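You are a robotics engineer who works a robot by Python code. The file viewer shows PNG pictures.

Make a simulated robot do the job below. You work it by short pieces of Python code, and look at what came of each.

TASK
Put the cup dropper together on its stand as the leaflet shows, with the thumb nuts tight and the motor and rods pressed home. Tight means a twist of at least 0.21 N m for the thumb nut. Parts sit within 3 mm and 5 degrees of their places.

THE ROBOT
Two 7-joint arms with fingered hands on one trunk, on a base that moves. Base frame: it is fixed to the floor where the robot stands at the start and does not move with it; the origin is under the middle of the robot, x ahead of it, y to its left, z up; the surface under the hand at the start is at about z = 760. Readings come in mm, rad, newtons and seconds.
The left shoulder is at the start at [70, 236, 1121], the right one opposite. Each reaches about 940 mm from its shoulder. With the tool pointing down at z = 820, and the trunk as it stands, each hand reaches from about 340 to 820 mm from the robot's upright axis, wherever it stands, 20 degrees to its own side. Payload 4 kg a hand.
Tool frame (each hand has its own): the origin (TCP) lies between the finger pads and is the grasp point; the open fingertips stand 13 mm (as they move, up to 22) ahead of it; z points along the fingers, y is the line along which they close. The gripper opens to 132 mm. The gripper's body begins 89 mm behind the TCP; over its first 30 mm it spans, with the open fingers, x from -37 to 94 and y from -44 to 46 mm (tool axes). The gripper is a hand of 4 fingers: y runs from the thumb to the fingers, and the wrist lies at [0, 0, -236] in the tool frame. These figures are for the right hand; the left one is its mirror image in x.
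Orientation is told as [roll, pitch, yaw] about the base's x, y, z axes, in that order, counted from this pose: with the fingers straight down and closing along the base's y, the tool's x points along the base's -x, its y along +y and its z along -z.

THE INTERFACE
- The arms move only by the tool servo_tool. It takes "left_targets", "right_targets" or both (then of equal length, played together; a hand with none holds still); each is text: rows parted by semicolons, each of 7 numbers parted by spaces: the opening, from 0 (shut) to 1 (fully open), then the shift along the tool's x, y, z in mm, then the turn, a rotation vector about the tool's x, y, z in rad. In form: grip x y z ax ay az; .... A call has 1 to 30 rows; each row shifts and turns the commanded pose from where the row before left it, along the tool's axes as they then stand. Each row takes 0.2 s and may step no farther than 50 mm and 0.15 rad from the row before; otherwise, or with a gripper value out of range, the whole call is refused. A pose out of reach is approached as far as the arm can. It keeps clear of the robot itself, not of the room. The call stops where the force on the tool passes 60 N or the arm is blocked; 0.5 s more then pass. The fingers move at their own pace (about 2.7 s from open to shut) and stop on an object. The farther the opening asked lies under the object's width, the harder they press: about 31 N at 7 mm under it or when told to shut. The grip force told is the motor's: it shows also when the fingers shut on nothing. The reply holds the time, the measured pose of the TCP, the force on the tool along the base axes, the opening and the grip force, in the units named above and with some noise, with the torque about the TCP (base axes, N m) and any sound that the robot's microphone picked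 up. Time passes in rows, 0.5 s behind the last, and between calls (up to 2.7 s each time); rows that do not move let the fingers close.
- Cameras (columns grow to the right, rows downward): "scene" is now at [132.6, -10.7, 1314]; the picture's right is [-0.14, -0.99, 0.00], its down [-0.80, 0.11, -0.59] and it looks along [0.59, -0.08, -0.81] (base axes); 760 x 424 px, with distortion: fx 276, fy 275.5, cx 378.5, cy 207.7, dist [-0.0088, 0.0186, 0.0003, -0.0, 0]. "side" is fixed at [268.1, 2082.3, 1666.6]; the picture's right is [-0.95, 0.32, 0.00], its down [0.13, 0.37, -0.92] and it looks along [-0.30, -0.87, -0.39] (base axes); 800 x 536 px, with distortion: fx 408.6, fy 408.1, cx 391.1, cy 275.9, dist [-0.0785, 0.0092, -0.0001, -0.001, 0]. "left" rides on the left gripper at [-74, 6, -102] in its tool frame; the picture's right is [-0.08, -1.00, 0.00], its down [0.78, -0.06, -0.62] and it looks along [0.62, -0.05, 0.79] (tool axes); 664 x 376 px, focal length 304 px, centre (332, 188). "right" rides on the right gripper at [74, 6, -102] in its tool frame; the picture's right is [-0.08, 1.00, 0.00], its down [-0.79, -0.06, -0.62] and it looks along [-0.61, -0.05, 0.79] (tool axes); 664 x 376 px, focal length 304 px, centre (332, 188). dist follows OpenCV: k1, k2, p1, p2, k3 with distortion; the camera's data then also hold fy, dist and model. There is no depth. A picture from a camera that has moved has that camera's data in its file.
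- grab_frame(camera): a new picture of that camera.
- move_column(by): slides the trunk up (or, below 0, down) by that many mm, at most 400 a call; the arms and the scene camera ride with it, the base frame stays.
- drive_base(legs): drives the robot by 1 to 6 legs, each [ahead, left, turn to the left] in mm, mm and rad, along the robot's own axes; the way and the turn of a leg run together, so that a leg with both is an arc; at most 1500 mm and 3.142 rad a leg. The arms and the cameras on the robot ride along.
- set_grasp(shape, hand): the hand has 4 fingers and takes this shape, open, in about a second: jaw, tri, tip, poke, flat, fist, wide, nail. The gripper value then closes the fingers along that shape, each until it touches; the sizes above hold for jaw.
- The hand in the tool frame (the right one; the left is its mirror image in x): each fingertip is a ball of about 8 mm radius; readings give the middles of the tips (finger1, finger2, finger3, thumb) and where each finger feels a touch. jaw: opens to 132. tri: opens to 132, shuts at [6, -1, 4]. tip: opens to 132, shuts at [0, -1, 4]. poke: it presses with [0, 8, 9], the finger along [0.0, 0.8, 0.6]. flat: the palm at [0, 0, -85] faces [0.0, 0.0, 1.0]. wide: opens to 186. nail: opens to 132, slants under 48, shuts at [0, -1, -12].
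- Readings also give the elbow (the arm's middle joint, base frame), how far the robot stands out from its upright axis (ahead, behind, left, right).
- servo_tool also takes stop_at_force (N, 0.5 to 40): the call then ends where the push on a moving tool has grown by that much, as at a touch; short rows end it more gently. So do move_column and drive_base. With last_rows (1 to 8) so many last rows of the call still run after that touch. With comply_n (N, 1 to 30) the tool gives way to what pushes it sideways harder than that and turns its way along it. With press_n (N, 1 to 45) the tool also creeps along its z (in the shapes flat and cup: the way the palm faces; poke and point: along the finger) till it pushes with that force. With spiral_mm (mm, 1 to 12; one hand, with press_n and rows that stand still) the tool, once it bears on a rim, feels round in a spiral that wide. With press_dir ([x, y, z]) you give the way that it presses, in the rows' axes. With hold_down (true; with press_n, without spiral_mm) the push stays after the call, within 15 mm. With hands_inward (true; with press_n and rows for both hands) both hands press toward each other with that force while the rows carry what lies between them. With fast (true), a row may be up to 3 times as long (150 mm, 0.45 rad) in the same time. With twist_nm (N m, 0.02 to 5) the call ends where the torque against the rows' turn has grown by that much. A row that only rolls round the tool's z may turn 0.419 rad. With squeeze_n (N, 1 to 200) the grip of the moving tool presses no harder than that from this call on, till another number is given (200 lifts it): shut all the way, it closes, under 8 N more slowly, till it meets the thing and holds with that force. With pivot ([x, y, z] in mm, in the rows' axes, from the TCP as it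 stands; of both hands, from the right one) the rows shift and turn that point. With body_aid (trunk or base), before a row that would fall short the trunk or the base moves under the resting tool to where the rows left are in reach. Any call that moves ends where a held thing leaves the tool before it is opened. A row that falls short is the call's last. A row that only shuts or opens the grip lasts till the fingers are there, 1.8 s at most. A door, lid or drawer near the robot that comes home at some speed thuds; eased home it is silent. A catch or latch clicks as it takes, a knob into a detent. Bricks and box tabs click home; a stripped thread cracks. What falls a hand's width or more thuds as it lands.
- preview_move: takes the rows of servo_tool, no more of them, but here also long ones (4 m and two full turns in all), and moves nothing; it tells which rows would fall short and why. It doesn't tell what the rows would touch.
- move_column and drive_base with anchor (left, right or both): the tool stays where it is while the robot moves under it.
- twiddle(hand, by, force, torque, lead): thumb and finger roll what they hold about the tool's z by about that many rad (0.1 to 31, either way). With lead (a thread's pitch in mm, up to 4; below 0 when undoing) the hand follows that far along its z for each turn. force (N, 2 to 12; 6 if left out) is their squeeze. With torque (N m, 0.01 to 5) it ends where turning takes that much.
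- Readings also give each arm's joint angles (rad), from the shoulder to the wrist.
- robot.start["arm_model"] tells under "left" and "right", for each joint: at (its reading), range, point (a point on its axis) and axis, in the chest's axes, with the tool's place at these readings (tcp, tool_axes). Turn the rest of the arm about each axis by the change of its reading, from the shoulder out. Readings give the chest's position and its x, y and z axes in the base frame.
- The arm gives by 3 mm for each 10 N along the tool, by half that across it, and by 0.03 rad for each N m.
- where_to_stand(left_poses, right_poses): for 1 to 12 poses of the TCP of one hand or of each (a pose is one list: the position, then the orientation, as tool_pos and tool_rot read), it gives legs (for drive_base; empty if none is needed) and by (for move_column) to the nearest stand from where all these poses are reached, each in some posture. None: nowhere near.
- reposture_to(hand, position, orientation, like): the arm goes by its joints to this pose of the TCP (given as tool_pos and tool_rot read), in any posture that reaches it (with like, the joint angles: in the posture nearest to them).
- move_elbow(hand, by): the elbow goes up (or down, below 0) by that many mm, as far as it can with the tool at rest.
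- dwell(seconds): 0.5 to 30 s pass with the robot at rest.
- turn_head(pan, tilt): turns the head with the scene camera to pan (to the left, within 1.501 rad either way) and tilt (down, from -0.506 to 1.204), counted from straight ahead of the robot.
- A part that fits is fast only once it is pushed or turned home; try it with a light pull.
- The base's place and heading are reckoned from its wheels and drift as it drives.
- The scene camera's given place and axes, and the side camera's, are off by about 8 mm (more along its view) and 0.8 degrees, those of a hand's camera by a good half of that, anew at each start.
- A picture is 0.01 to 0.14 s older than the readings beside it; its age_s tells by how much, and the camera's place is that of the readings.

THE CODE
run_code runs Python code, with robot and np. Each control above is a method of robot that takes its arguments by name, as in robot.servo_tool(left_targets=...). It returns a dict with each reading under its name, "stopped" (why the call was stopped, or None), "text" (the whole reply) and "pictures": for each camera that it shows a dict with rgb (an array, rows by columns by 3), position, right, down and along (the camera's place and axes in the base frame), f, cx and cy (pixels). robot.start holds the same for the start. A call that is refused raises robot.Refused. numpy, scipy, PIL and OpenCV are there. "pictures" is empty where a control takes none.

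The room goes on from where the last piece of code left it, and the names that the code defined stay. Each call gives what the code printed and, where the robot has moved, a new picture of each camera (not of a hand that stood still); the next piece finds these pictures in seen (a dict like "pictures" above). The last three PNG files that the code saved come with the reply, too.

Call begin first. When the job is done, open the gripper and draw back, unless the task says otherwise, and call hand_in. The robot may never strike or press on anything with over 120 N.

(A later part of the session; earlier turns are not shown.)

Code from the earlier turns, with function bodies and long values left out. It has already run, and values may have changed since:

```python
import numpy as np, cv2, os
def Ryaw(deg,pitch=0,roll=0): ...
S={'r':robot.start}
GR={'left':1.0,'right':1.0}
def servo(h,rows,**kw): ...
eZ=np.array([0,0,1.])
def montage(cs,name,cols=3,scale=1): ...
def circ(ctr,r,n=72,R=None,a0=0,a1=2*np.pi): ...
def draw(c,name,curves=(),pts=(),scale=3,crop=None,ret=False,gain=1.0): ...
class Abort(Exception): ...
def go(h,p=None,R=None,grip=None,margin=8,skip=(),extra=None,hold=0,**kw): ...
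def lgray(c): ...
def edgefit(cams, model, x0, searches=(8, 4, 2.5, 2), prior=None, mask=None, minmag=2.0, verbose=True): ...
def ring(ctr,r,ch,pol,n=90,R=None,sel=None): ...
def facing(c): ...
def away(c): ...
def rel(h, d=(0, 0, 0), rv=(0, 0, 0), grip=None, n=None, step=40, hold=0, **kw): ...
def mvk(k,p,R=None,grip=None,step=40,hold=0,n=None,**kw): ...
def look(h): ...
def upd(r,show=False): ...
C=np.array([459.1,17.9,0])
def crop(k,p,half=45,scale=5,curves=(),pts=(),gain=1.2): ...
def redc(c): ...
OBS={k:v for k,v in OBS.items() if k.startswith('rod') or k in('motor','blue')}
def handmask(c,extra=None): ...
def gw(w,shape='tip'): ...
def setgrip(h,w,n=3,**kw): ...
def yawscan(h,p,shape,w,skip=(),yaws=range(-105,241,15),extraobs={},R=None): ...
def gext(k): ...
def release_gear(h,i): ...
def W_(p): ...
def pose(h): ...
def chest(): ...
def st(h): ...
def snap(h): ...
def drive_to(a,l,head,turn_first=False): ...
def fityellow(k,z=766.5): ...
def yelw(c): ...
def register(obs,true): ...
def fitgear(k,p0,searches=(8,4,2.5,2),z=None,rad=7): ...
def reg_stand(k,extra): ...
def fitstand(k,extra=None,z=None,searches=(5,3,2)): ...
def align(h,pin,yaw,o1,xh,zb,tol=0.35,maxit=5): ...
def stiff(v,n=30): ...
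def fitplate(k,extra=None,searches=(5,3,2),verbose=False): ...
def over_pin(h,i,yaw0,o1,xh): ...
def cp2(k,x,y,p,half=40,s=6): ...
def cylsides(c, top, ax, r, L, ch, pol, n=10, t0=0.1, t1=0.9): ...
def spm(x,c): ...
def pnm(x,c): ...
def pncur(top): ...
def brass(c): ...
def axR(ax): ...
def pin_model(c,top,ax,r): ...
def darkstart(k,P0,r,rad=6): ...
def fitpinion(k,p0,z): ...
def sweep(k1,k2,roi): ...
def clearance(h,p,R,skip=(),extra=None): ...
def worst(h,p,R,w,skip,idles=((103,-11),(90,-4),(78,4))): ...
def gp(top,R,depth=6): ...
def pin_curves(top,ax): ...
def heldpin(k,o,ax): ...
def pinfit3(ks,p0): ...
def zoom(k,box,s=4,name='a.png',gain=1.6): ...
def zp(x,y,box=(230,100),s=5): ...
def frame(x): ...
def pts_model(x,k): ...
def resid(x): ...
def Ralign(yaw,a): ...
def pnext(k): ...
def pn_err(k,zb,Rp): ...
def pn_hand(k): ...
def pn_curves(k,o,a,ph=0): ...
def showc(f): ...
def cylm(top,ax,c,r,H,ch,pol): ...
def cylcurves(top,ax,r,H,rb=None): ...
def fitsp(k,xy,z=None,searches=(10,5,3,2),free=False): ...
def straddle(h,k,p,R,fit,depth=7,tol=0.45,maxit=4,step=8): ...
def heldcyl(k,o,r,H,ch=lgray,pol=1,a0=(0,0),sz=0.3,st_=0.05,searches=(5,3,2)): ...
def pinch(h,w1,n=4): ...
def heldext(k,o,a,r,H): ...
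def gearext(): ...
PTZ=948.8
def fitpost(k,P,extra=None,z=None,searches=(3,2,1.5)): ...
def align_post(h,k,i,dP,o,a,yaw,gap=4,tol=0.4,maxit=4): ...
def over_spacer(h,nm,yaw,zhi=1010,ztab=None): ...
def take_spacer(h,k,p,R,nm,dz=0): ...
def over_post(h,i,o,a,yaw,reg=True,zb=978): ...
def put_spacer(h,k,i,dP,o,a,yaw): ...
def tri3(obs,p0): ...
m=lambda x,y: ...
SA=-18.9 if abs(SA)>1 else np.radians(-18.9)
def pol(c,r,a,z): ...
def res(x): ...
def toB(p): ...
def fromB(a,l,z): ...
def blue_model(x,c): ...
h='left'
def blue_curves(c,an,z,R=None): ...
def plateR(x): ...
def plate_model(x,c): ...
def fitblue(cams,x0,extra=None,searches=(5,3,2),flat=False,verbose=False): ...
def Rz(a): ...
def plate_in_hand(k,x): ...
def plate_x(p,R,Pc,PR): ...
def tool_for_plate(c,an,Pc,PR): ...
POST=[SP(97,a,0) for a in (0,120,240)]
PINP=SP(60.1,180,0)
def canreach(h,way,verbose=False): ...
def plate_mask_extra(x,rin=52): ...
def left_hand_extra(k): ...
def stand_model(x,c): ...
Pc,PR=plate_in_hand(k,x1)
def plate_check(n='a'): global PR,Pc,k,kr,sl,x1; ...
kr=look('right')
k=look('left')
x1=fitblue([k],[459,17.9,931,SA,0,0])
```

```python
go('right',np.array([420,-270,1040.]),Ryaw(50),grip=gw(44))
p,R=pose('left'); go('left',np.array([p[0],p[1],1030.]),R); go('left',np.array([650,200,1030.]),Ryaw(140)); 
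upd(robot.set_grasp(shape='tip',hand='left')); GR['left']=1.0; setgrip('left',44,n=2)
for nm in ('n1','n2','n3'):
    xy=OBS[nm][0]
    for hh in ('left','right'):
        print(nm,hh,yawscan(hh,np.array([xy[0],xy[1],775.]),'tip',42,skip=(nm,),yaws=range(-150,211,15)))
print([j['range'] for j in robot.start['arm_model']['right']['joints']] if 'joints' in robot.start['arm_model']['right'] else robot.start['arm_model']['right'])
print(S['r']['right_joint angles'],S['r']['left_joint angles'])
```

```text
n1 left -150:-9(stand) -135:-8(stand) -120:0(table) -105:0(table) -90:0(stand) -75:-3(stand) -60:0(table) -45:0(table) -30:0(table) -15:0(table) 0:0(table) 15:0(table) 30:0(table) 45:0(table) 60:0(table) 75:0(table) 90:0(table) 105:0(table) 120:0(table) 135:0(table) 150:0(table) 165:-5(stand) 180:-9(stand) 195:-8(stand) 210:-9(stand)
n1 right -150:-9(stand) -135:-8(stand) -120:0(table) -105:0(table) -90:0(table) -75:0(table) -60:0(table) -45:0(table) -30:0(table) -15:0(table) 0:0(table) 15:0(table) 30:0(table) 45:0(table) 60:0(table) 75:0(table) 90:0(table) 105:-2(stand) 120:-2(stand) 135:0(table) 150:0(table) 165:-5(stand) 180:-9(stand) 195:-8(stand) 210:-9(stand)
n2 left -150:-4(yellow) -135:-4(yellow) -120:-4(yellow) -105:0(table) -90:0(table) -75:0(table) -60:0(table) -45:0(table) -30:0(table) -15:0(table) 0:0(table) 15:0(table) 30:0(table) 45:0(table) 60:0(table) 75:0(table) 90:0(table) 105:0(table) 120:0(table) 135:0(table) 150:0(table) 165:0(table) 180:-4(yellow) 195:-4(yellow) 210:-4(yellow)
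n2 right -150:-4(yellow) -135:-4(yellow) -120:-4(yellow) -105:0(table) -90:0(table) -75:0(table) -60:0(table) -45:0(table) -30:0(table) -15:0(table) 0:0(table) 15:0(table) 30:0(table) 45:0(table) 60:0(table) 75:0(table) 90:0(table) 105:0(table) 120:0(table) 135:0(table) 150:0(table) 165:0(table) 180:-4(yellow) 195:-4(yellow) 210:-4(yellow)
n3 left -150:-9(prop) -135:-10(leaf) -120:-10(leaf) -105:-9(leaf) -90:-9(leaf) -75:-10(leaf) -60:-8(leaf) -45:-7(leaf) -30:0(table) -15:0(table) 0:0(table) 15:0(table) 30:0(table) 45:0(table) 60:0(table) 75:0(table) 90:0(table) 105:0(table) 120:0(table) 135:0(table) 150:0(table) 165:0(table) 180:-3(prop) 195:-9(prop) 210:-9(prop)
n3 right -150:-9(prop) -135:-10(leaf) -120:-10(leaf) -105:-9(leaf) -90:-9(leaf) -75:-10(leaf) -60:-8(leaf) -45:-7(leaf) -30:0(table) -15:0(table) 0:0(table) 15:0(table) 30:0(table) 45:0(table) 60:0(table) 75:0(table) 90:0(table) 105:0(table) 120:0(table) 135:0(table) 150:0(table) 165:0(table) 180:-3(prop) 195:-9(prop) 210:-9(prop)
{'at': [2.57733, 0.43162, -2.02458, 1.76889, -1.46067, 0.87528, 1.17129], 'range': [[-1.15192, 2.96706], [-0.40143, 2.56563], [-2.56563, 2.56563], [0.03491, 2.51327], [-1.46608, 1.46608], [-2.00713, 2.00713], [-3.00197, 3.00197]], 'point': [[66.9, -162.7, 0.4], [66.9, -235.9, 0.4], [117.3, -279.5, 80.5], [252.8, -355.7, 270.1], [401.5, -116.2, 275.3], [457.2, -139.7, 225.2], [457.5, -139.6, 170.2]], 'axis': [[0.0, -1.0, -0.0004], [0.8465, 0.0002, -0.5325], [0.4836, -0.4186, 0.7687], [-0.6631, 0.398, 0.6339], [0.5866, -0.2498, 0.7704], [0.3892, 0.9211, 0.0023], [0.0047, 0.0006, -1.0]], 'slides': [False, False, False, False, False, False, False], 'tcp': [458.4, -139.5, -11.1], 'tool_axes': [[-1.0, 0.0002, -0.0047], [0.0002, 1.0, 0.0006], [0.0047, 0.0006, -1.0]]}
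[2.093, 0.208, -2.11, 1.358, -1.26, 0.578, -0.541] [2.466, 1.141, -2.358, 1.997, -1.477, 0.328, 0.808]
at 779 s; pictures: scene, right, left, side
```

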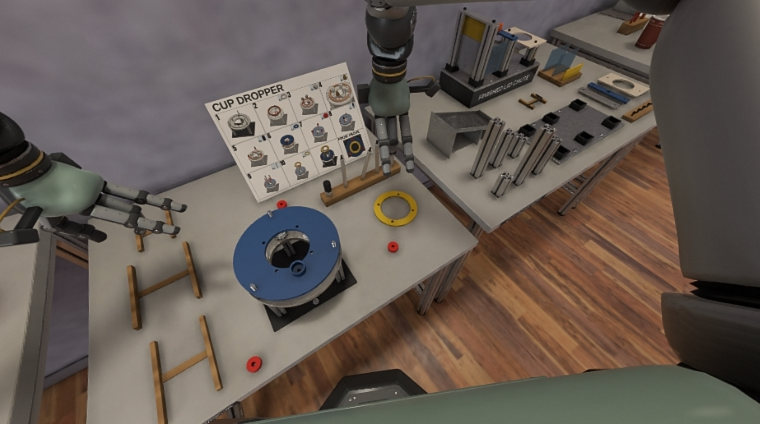

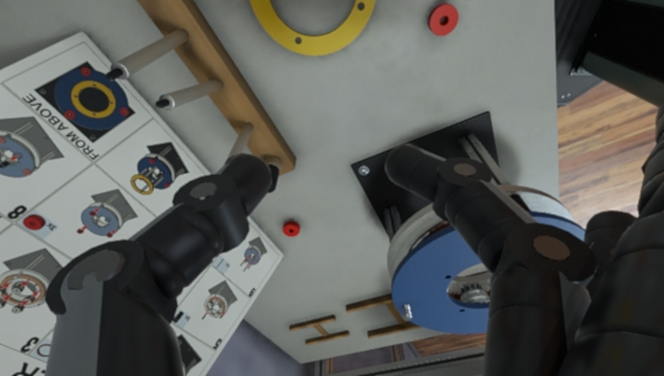

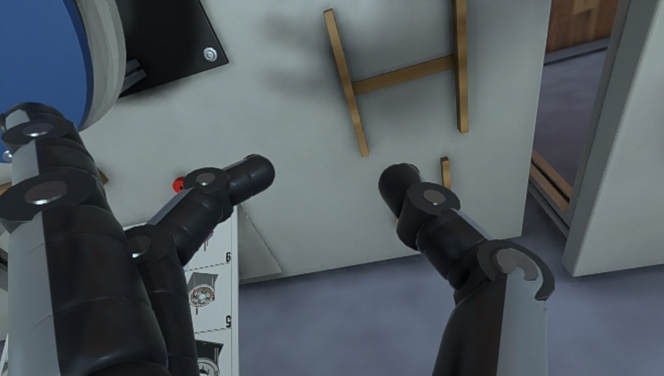

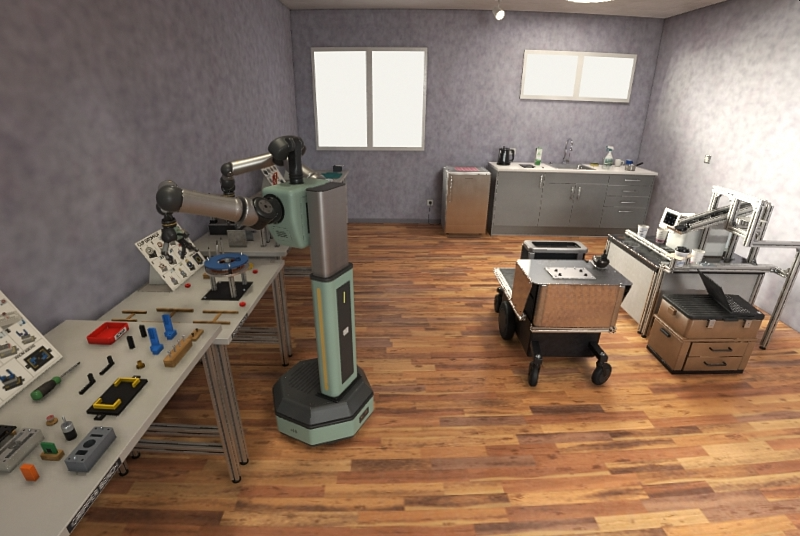

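```python
h='right'; xy=OBS['n2'][0]; VN=[]
go(h,np.array([xy[0],xy[1],1000.]),Ryaw(30))
go(h,np.array([xy[0],xy[1],830.]),Ryaw(-20),hold=1); VN.append(look(h))
go(h,np.array([xy[0],xy[1],830.]),Ryaw(75),hold=1); VN.append(look(h))
def nutm(top,ax,c,r,H):
    R=axR(ax/np.linalg.norm(ax))
    return [ring(top,r,redc,-1,48,R=R,sel=away(c)), ring(top-H*ax,r,redc,-1,48,R=R,sel=facing(c))]
x=edgefit(VN,lambda x,c:nutm(x[:3],eZ,c,x[3],x[4])+[ring(x[:3],x[5],lgray,1,24,sel=away(c))],[*xy,775,14.5,14,4.2],(14,8,4,2),mask=handmask); print(x)
montage([crop(v,x[:3],half=45,scale=7,curves=cylcurves(x[:3],eZ,x[3],x[4],x[5]),gain=1.3) for v in VN],'a.png',cols=2)
```

```text
n/med [(60, 0.22), (60, 0.24)]
[ 335.49 -194.16  772.92   14.46   10.05    4.31]
at 787 s; pictures: scene, right, side, a.png
```

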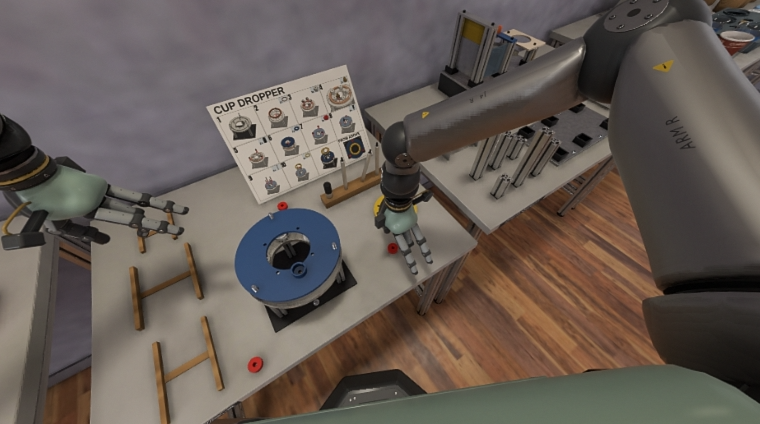

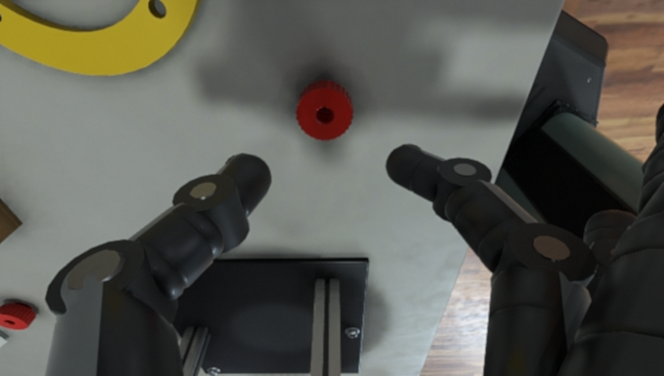

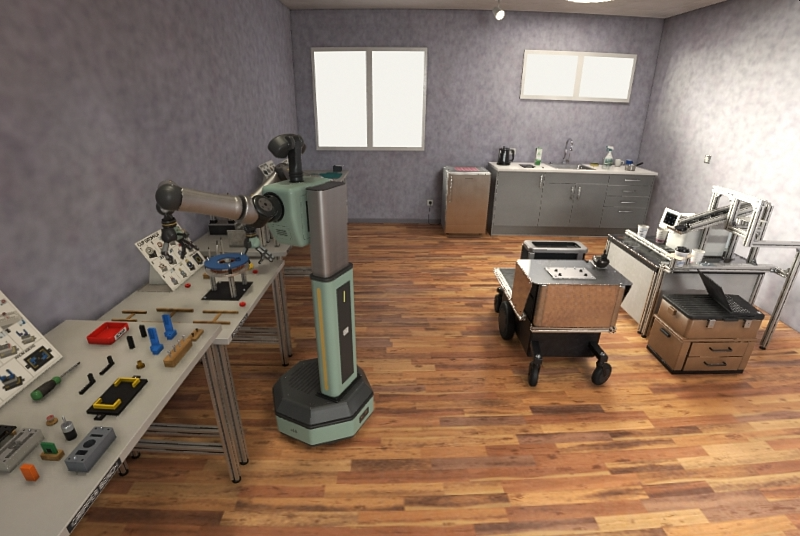

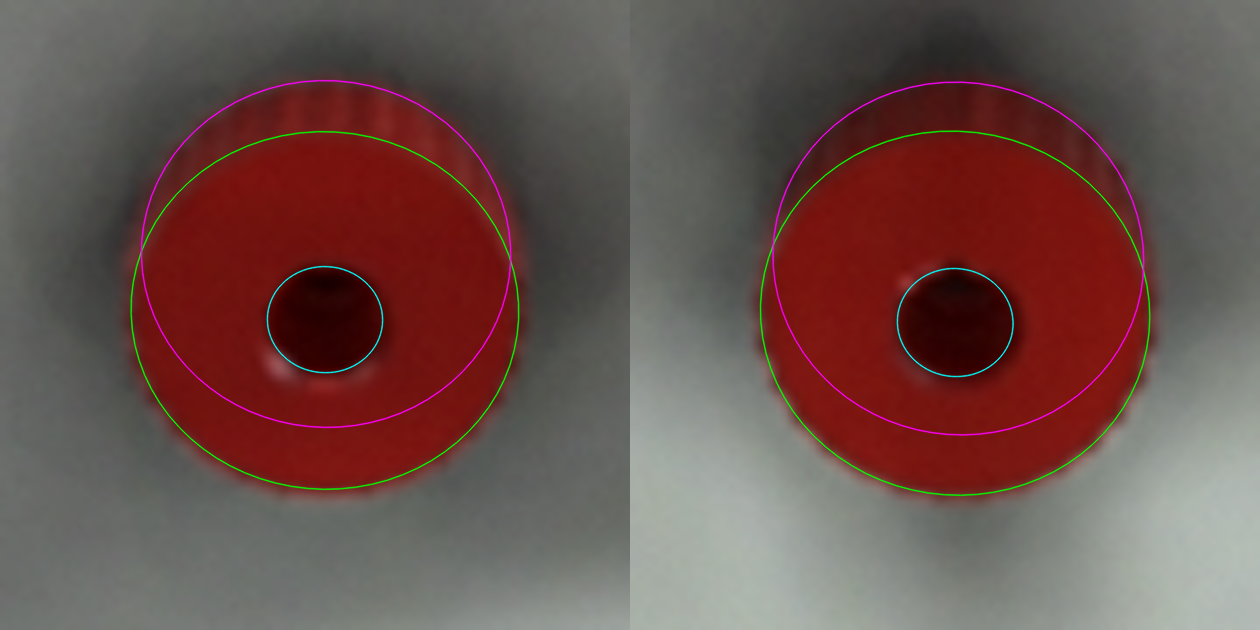

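```python
xn=x.copy(); d=np.array([np.cos(np.radians(75)),np.sin(np.radians(75)),0])
go(h,np.array([xn[0],xn[1],795.])-95*d,Ryaw(75),hold=1); kk=look(h); VN.append(kk)
x=edgefit(VN,lambda x,c:nutm(x[:3],eZ,c,x[3],x[4])+[ring(x[:3],x[5],lgray,1,24,sel=away(c))],xn,(5,3,2),mask=handmask); print(x)
montage([crop(kk,x[:3],half=45,scale=7,curves=cylcurves(x[:3],eZ,x[3],x[4],x[5]),gain=1.5),crop(kk,x[:3],half=45,scale=7,gain=1.8)],'a.png',cols=2)
```

```text
n/med [(60, 0.12), (47, 0.88), (60, 0.18)]
[ 334.81 -193.81  775.14   14.23   10.06    3.9 ]
at 789 s; pictures: scene, right, side, a.png
```

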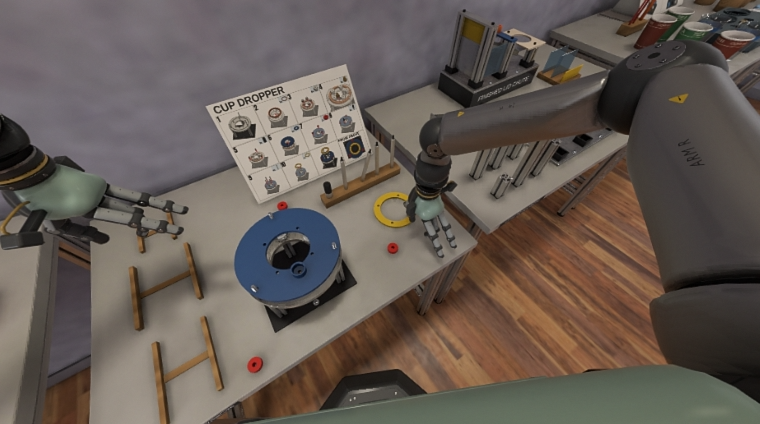

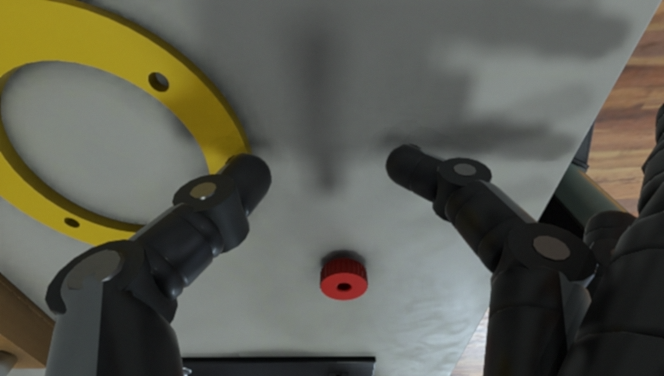

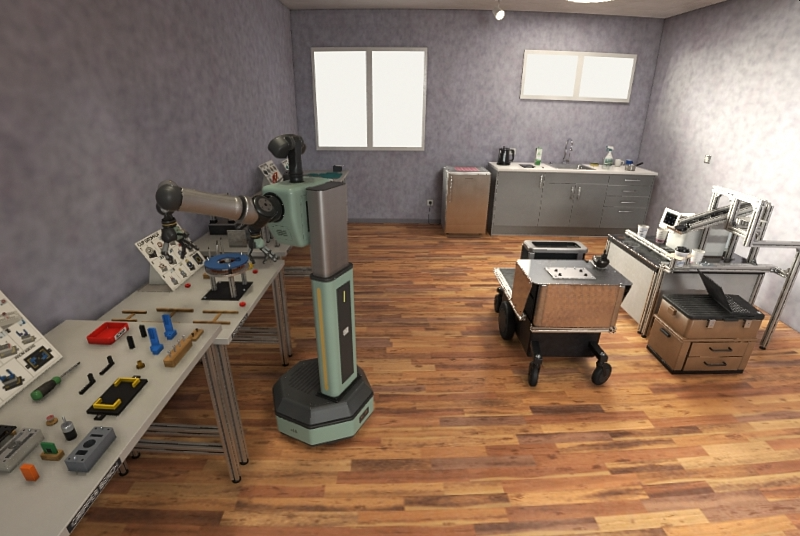

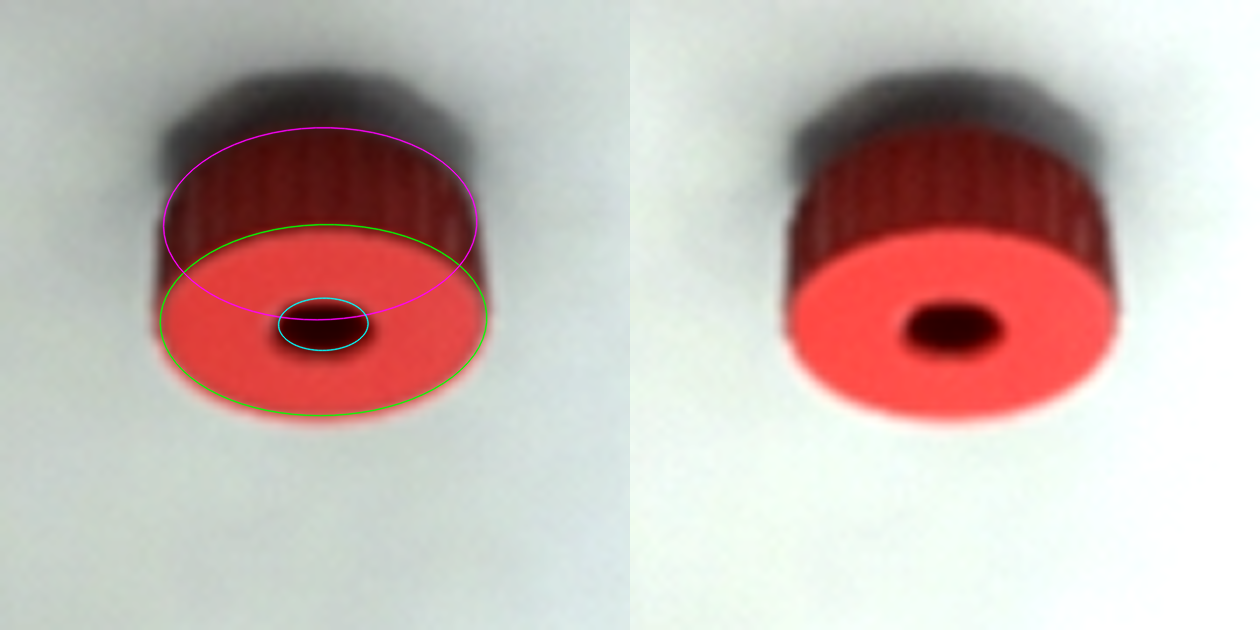

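```python
NR,NH,NZ=14.45,10.0,775.4
def nutmod(top,ax,c): return nutm(top,ax,c,NR,NH)+[ring(top,4.3,lgray,1,24,R=axR(ax/np.linalg.norm(ax)))]
def fitnut(k,xy,z=None,searches=(6,3,2)):
    z=NZ if z is None else z
    x=edgefit([k],lambda x,c:nutmod(np.array([x[0],x[1],z]),eZ,c),[xy[0],xy[1]],searches,mask=handmask,verbose=False)
    return np.array([x[0],x[1],z])
def heldnut(k,o,a0=(0,0),sz=0.3,st_=0.03,searches=(5,3,2)):
    def geo(x):
        ad=np.array([x[3],x[4],1.]); ad/=np.linalg.norm(ad)
        return k['p']+k['R']@x[:3], -(k['R']@ad)
    x=edgefit([k],lambda x,c:nutmod(*geo(x),c),[o[0],o[1],o[2],a0[0],a0[1]],searches,prior=lambda x:np.array([(x[2]-o[2])/sz,(x[3]-a0[0])/st_,(x[4]-a0[1])/st_]),mask=handmask,verbose=False)
    ad=np.array([x[3],x[4],1.]); ad/=np.linalg.norm(ad)
    return x[:3].copy(),ad
R=Ryaw(75)
go(h,np.array([xn[0],xn[1],812.])-60*d,R); go(h,np.array([xn[0],xn[1],800.]),R,hold=1,skip=('n2',))
k=look(h); p=fitnut(k,xn)
k,p=straddle(h,k,p,R,fitnut,depth=4.7,step=5)
draw(k,'a.png',curves=cylcurves(p,eZ,NR,NH,4.3),pts=[k['p']+k['R']@np.array(t) for t in k['tips'][[1,3]]]+[p-4.7*eZ],scale=5,crop=(230,100,440,240),gain=1.5)
```

```text
err tool [ 3.34  0.61 24.88] p [ 334.04 -195.52  775.4 ]
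  err tool [-0.46  0.24  0.25] p [ 334.74 -194.82  775.4 ]
  err tool [ 0.06  1.7  -0.8 ] p [ 334.76 -194.77  775.4 ]
  err tool [-0.11 -0.56 -0.29] p [ 334.29 -195.25  775.4 ]
at 796 s; pictures: scene, right, side, a.png
```

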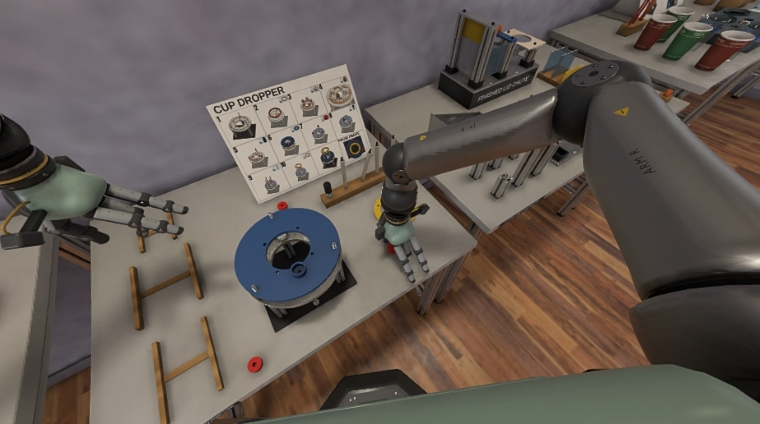

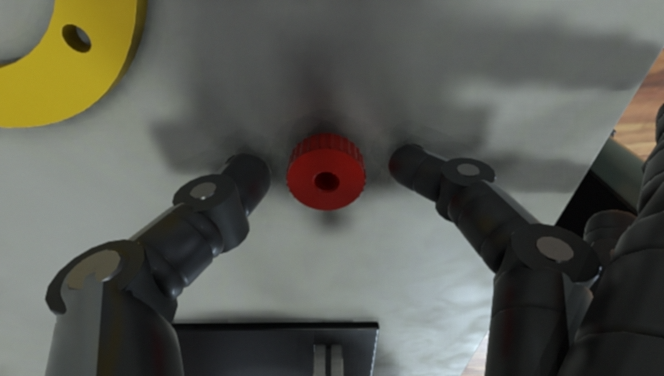

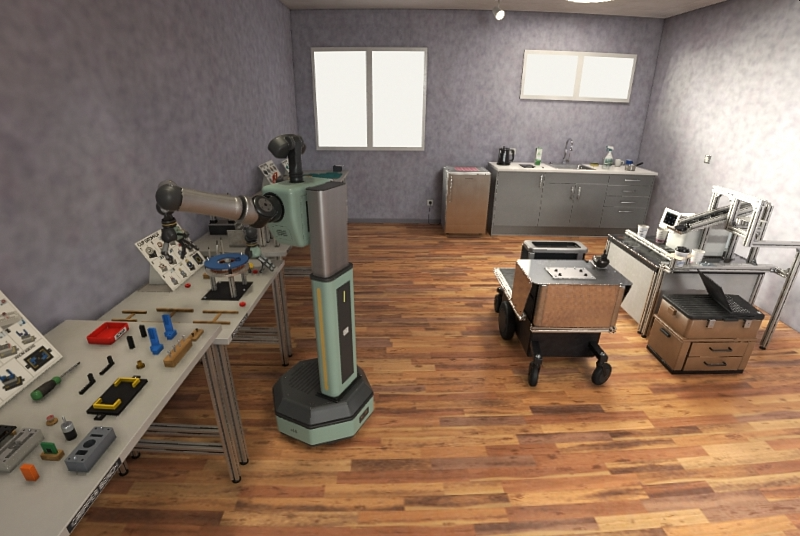

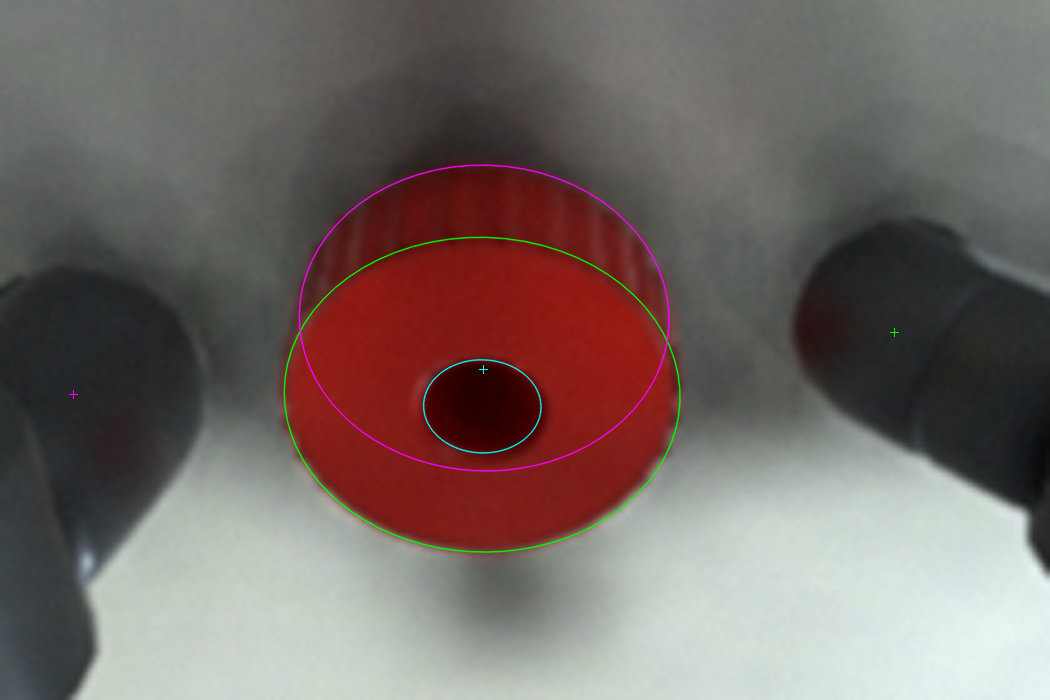

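```python
o0=k['R'].T@(p-k['p'])
pinch(h,34,n=5)
rel(h,d=(0,0,25),n=4,hold=1,squeeze_n=7); st(h)
k=look(h); oN,aN=heldnut(k,o0); print(o0,oN,aN)
draw(k,'a.png',curves=cylcurves(k['p']+k['R']@oN,-k['R']@aN,NR,NH,4.3),scale=5,crop=(230,100,440,240),gain=1.5)
OBS.pop('n2',None)
p,R=pose(h); go(h,np.array([p[0],p[1],1010.]),R)
P=POST[2]
for y in (130,160,190):
    print(y,canreach(h,[((P[0],P[1],1010),Ryaw(100)),((P[0],P[1],965),Ryaw(y)),((P[0],P[1],946),Ryaw(y))]))
print(S['r']['right_joint angles'])
```

```text
right t 799.1 pos [ 334.2 -195.6  775.4] rot [-0.1 -0.6 74.9] F [0.4, 0.2, 0.1] M [-0.02, 0.05, 0.02] w 25.1 gf 4.7
touch [None, [-0.1, 14.3, 5.3], None, [-1.0, -13.0, 2.8]]
right t 800.3 pos [ 333.2 -195.3  799.5] rot [-0.1 -0.6 74.9] F [-0.7, 0.0, -0.2] M [0.02, -0.01, -0.01] w 23.5 gf 7.0
[-0.11 -1.06 -0.49] [-1.6   0.02  1.14] [ 0.03 -0.03  1.  ]
130 OK
160 OK
190 OK
[2.079, 0.428, -1.983, 1.897, -1.232, 0.375, -0.635]
at 803 s; pictures: scene, right, side, a.png
```

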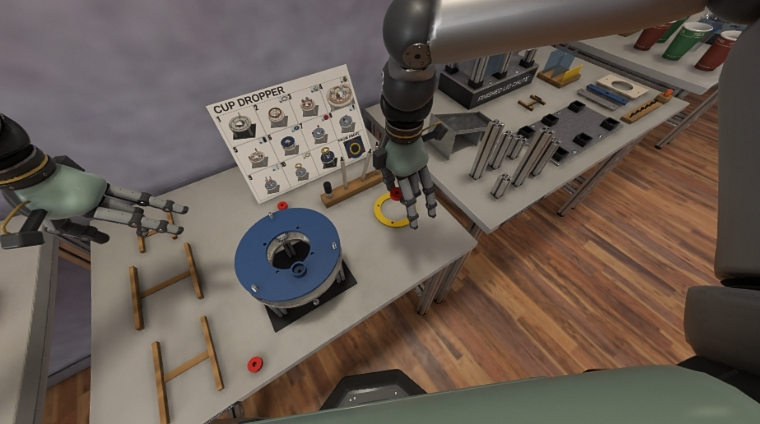

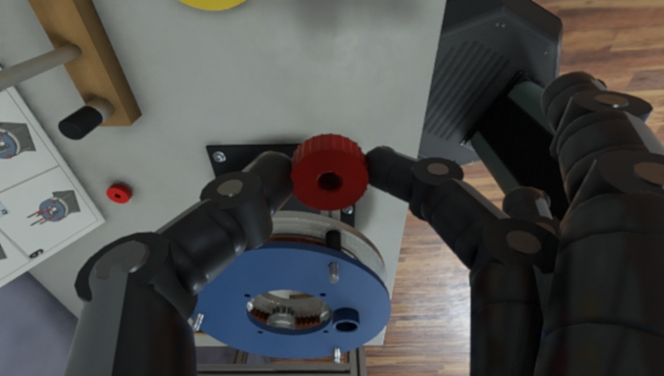

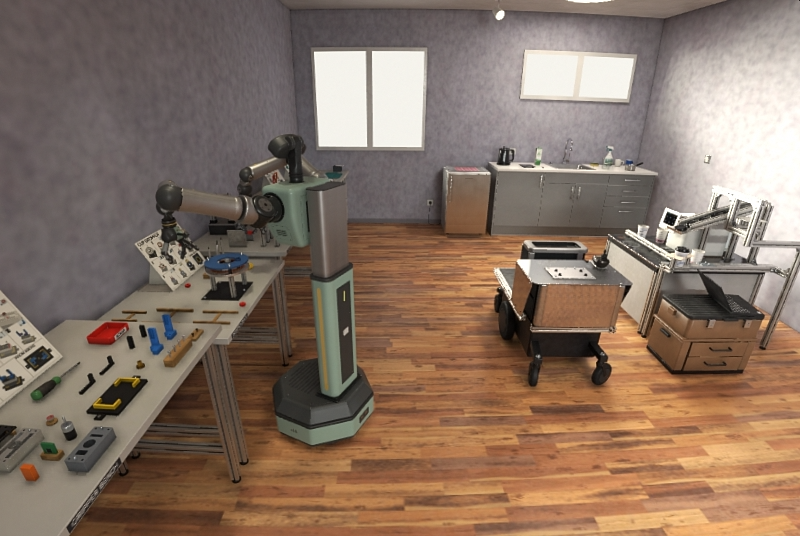

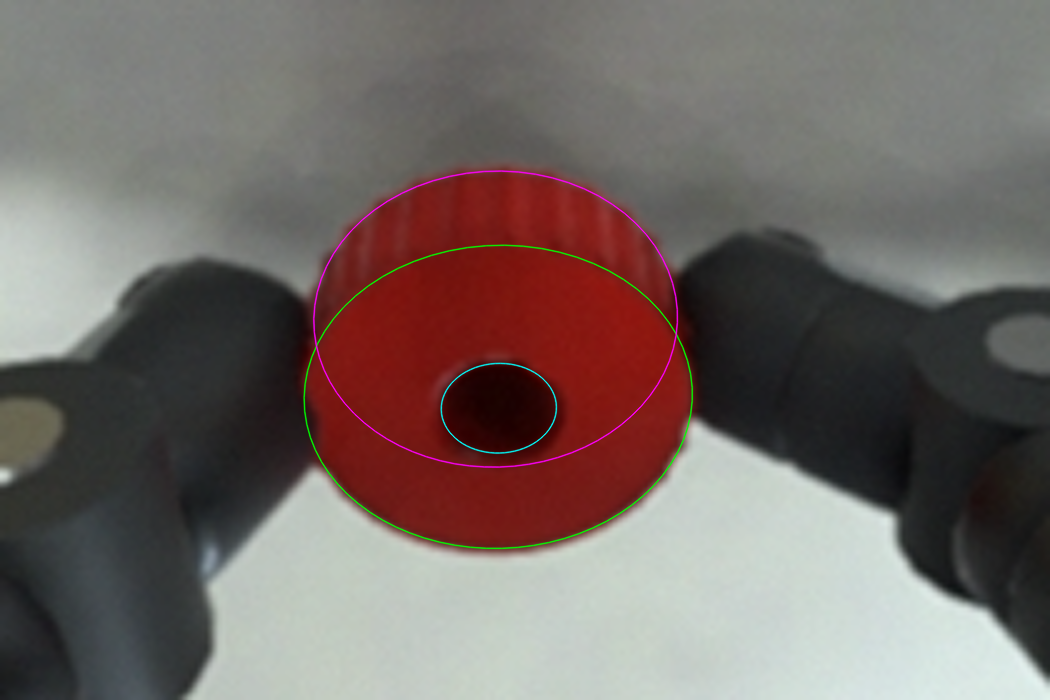

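```python
def heldnut(k,o,a0=(0,0),searches=(5,3,2)):
    def geo(x):
        ad=np.array([x[2],x[3],1.]); ad/=np.linalg.norm(ad)
        return k['p']+k['R']@np.array([x[0],x[1],o[2]]), -(k['R']@ad)
    x=edgefit([k],lambda x,c:nutmod(*geo(x),c),[o[0],o[1],a0[0],a0[1]],searches,prior=lambda x:stiff([(x[2]-a0[0])/0.03,(x[3]-a0[1])/0.03],4),mask=handmask,verbose=False)
    ad=np.array([x[2],x[3],1.]); ad/=np.linalg.norm(ad)
    return np.array([x[0],x[1],o[2]]),ad
oN,aN=heldnut(k,o0); print(oN,aN)
k2=look(h); print(heldnut(k2,o0))
NT=15.0
def post_ext(x): return [[*pol(x[:2],97,x[3]+np.radians(a),z),8] for a in (0,120,240) for z in (935,945)]
def nut_ext(k,o,a): return [[*(k['p']+k['R']@(o+a*6)),19]]
yawN=170
Rp=Ralign(yawN,aN); B=oN+aN*NT
go(h,np.array([P[0],P[1],1010.]),Ryaw(110)); go(h,np.array([P[0],P[1],PTZ+32])-Rp@B,Rp,hold=1); st(h)
k=look(h); oN,aN=heldnut(k,oN,aN[:2]); print(oN,aN)
XB=np.array([459.2,17.5,931.3,np.radians(-18.6),0,0])
xb=fitblue([k],XB,extra=post_ext(XB)+nut_ext(k,oN,aN),flat=True,verbose=True); print(xb[:3],np.degrees(xb[3]))
Pb=pol(xb[:2],97,xb[3]+np.radians(240),xb[2]+17.5)
Pt=fitpost(k,Pb,z=Pb[2]); print(Pb,Pt)
draw(k,'a.png',curves=cylcurves(k['p']+k['R']@oN,-k['R']@aN,NR,NH,4.3)+blue_curves(xb[:2],xb[3],xb[2])+[(circ(Pb,3),1)],scale=6,crop=(250,50,420,220),gain=1.5)
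```

```text
[-0.59  0.2  -0.49] [ 0.06 -0.01  1.  ]
(array([-0.55,  0.02, -0.49]), array([ 0.04, -0.05,  1.  ]))
right t 806.8 pos [386.5 -48.1 997.1] rot [  0.3  -3.6 169.9] F [-0.1, 0.2, 0.8] M [0.02, 0.0, 0.0] w 23.5 gf 6.7
[-0.54 -0.08 -0.49] [ 0.06 -0.    1.  ]
  n/med [(78, 0.3)]
[457.53  18.32 929.98] -18.26462510472607
[385.15 -46.25 947.48] [385.57 -45.62 947.48]
at 807 s; pictures: scene, right, side, a.png
```

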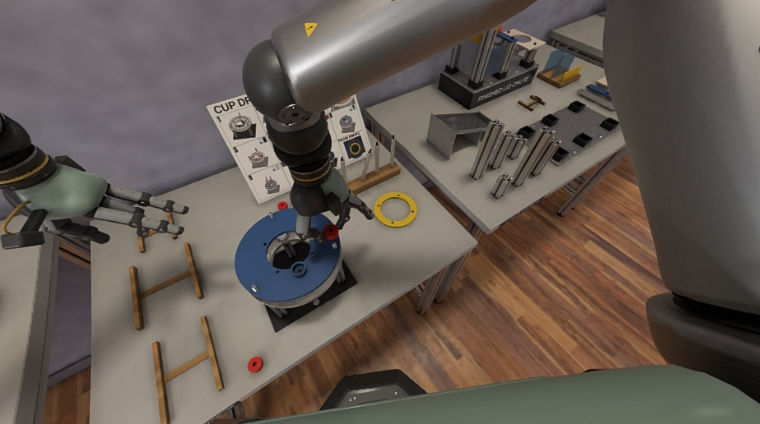

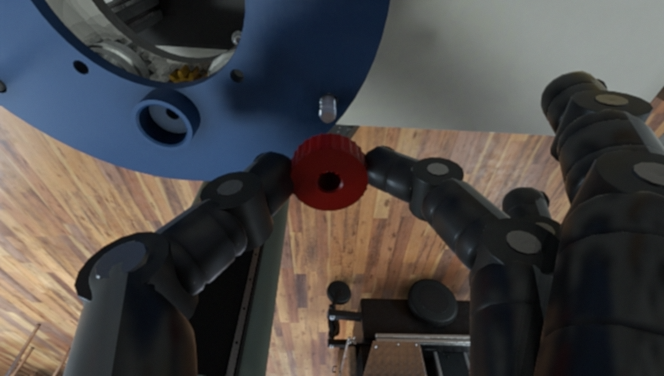

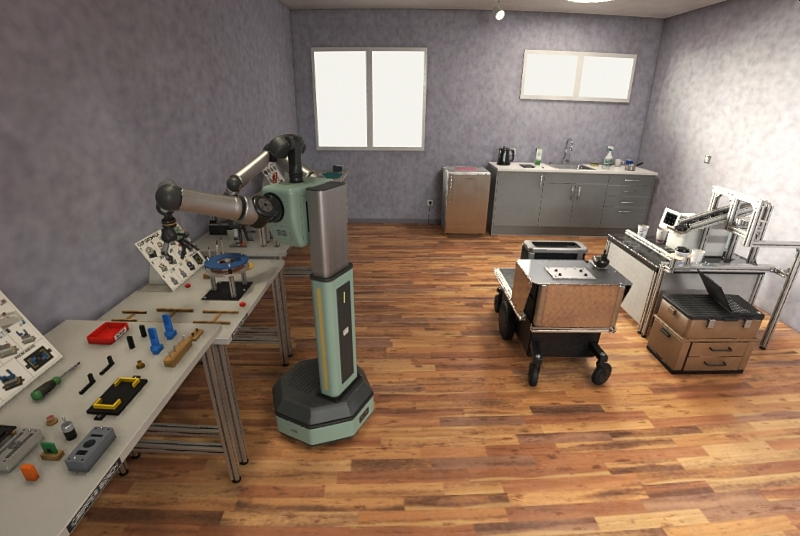

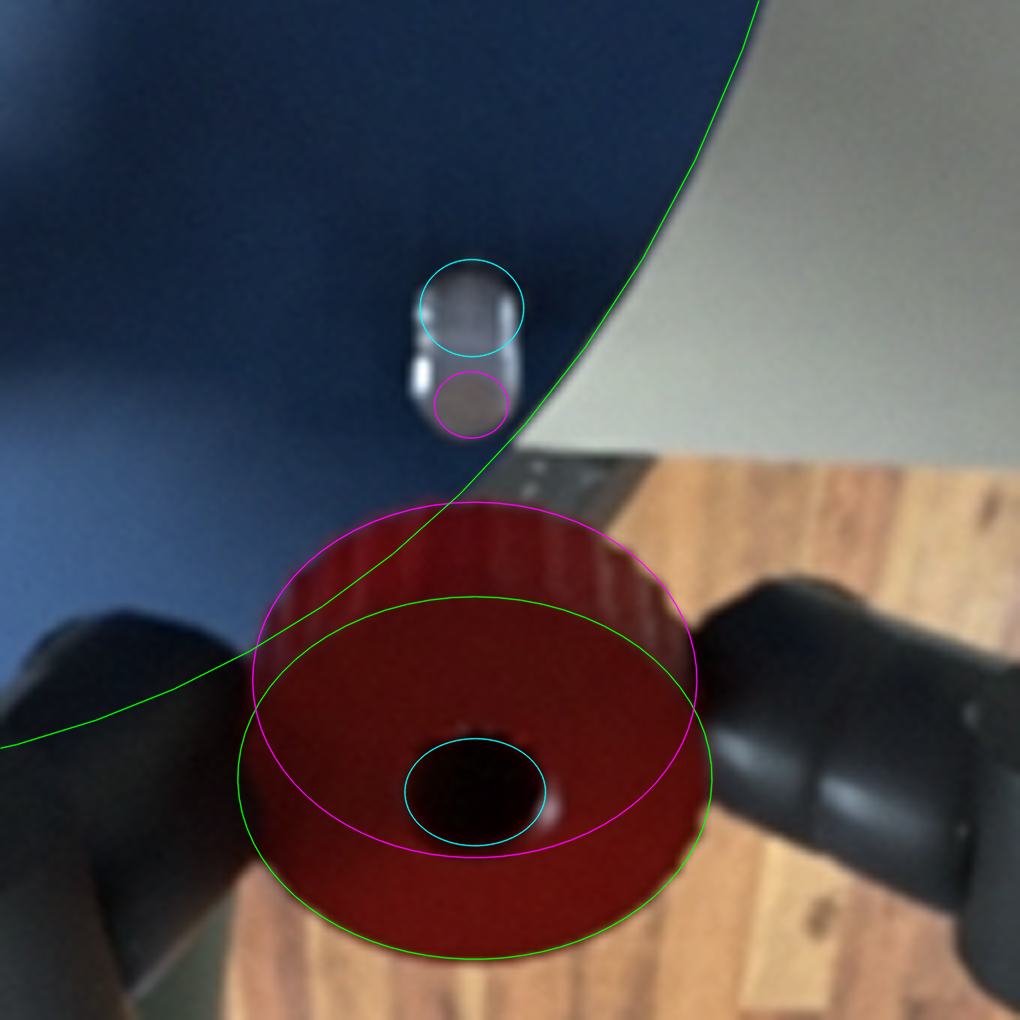

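```python
ZA=np.array([0,0,1.])
def heldnut2(k,o):
    x=edgefit([k],lambda x,c:nutm(k['p']+k['R']@np.array([x[0],x[1],o[2]]),-k['R'][:,2],c,x[2],NH)+[ring(k['p']+k['R']@np.array([x[0],x[1],o[2]]),x[3],lgray,1,24,R=axR(-k['R'][:,2]))],[o[0],o[1],NR,4.3],(5,3,2),mask=handmask,verbose=False)
    return np.array([x[0],x[1],o[2]])
def align_nut(h,k,i,dP,o,yaw,gap=4,tol=0.4,maxit=5):
    global xb
    Rp=Ryaw(yaw)
    for it in range(maxit+1):
        o=heldnut2(k,o); B=o+ZA*NT
        xb=fitblue([k],XB,extra=post_ext(XB)+nut_ext(k,o,ZA)+NUTEX,flat=True)
        tg=pol(xb[:2],97,xb[3]+np.radians(120*i),xb[2]+17.5+gap)+[dP[0],dP[1],0]
        e=tg-(k['p']+k['R']@B); print('  err',np.round(e,2),'plate',np.round(xb[:3],1),round(np.degrees(xb[3]),2),'o',np.round(o,2))
        if (it>0 and np.hypot(*e[:2])<tol) or it==maxit: break
        mvk(k,tg-Rp@B,Rp,step=5,hold=1,stop_at_force=3)
        if S['r']['stopped']: raise Abort('touch')
        k=look(h)
    return k,o
NUTEX=[]
k,oN=align_nut(h,k,2,(0.1,0.35),oN,170)
rel(h,d=(0,0,-14),n=10,stop_at_force=2.5); st(h)
k=look(h); print('nut bottom over plate',(k['p']+k['R']@(oN+ZA*NT))[2]-xb[2])
draw(k,'a.png',curves=cylcurves(k['p']+k['R']@oN,-k['R']@ZA,NR,NH,4.3),scale=6,crop=(250,80,420,230),gain=1.8)
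```

```text
err [  0.09   0.57 -30.5 ] plate [457.5  18.3 930. ] -18.26 o [-0.2  -0.18 -0.49]
  err [-0.03  0.16  1.65] plate [457.4  18.6 931.5] -18.24 o [-0.12 -0.25 -0.49]
right t 812.4 pos [384.2 -46.  950.3] rot [  0.1  -0.1 170.1] F [-0.6, -1.4, 1.4] M [-0.01, 0.01, 0.04] w 24.9 gf 2.6
nut bottom over plate 4.821690154322141
at 813 s; pictures: scene, right, side, a.png
```

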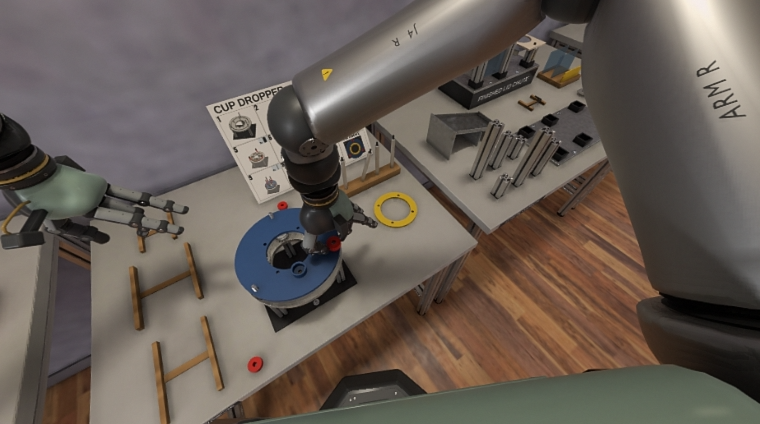

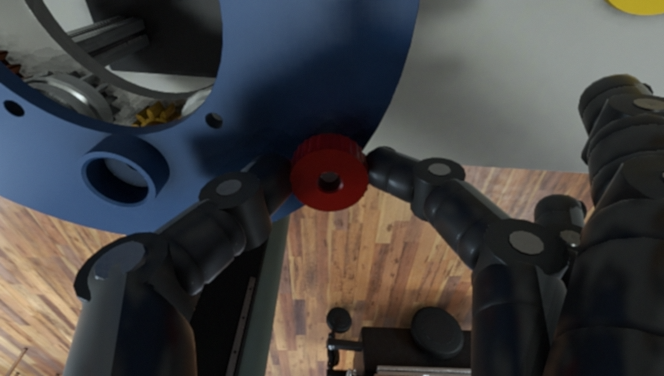

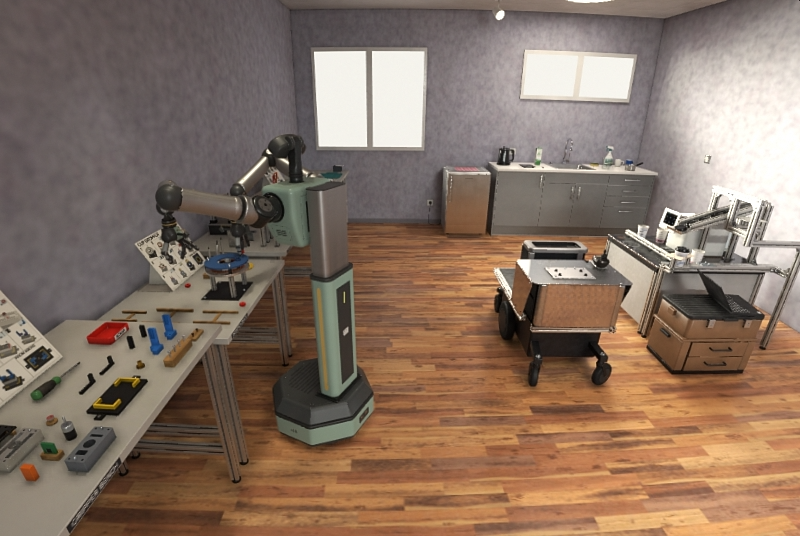

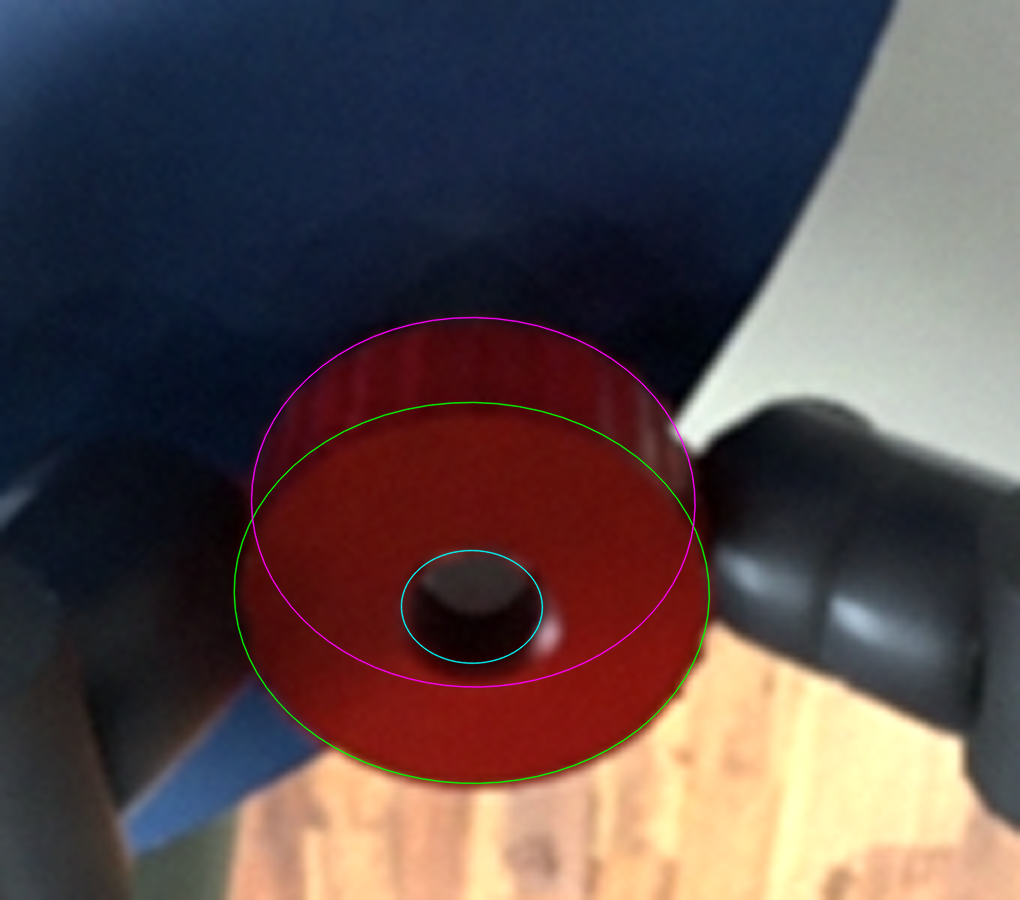

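```python
servo(h,[[GR[h],0,0,0,0,0,0]]*3); print(S['r'].get('right_mean force'),S['r'].get('right_touch'))
rel(h,d=(0,0,-3),n=4,stop_at_force=3); st(h)
servo(h,[[GR[h],0,0,0,0,0,0]]*3); print(S['r'].get('right_mean force'),S['r'].get('right_touch'))
k=look(h); xb=fitblue([k],XB,extra=post_ext(XB)+nut_ext(k,oN,ZA),flat=True); print(xb[:3])
print('nut bottom over plate',(k['p']+k['R']@(oN+ZA*NT))[2]-xb[2], heldnut2(k,oN))
draw(k,'a.png',curves=cylcurves(k['p']+k['R']@oN,-k['R']@ZA,NR,NH,4.3),scale=6,crop=(250,80,420,230),gain=1.8)
print(S['r']['text'])
```

```text
[-0.38, -1.41, 1.14] [None, [0.6, 13.8, 5.4], None, [-0.8, -14.2, 3.3]]
STOPPED: stopped in row 4 (right hand): the force on the tool changed by as much as was asked; the commanded pose now l
right t 815.0 pos [386.2 -45.4 950.2] rot [  0.   -0.1 170.1] F [0.3, -0.4, 1.0] M [-0.01, 0.01, 0.01] w 24.8 gf 7.2
[-0.22, -0.86, 1.45] [None, [1.4, 14.2, 5.4], None, [-0.7, -14.5, 3.2]]
[457.5   19.13 930.41]
nut bottom over plate 5.217458240129417 [-0.79 -0.21 -0.49]
t: 816.2
left_tool_pos: [652.2, 204.1, 1028.8]
left_tool_rot: [0.006, 0.0, 2.452]
left_wrist_force: [0.5, -0.9, -0.7]
left_mean force: [0.13, -0.2, -0.32]
left_moment: [-0.01, -0.01, -0.01]
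left_gripper_width: 44.2
left_finger_force: 0.0
left_shape: tip
left_fingertips: [[-22.8, 103.5, -12.7], [0.4, 30.0, 5.2], [22.7, 102.3, -11.4], [0.4, -30.9, 4.3]]
left_joint angles: [2.454, 1.143, -2.36, 1.998, -1.466, 0.316, 0.812]
left_elbow: [566.2, 482.5, 1355.7]
right_tool_pos: [389.1, -40.1, 950.2]
right_tool_rot: [0.0, -0.001, 2.972]
right_wrist_force: [-0.3, -0.2, 2.2]
right_mean force: [-0.42, -0.6, 2.01]
right_moment: [0.02, 0.01, 0.0]
right_gripper_width: 24.8
right_finger_force: 7.1
right_shape: tip
right_fingertips: [[22.4, 78.7, 3.4], [-0.7, 19.8, 4.8], [-23.3, 78.7, 3.4], [-0.3, -21.1, 3.0]]
right_touch: [-, [0.0, 14.3, 5.0], -, [-1.1, -14.4, 3.0]]
right_joint angles: [2.079, 0.009, -2.058, 1.883, -0.965, 0.339, -1.885]
right_elbow: [181.5, -193.6, 1403.7]
trunk travel left (down, up): [-725.0, 215.0]
robot x, y, heading: [50.3, 225.0, -0.774]
stands out: [518.0, 288.0, 626.0, 303.0]
chest position: [55.9, 221.9, 1245.4]
chest axes: [[0.7195, -0.6944, -0.0031], [0.6944, 0.7196, -0.0017], [0.0034, -0.001, 1.0]]
head pan, tilt: [-0.141, 0.935]
at 816 s; pictures: scene, side, a.png
```

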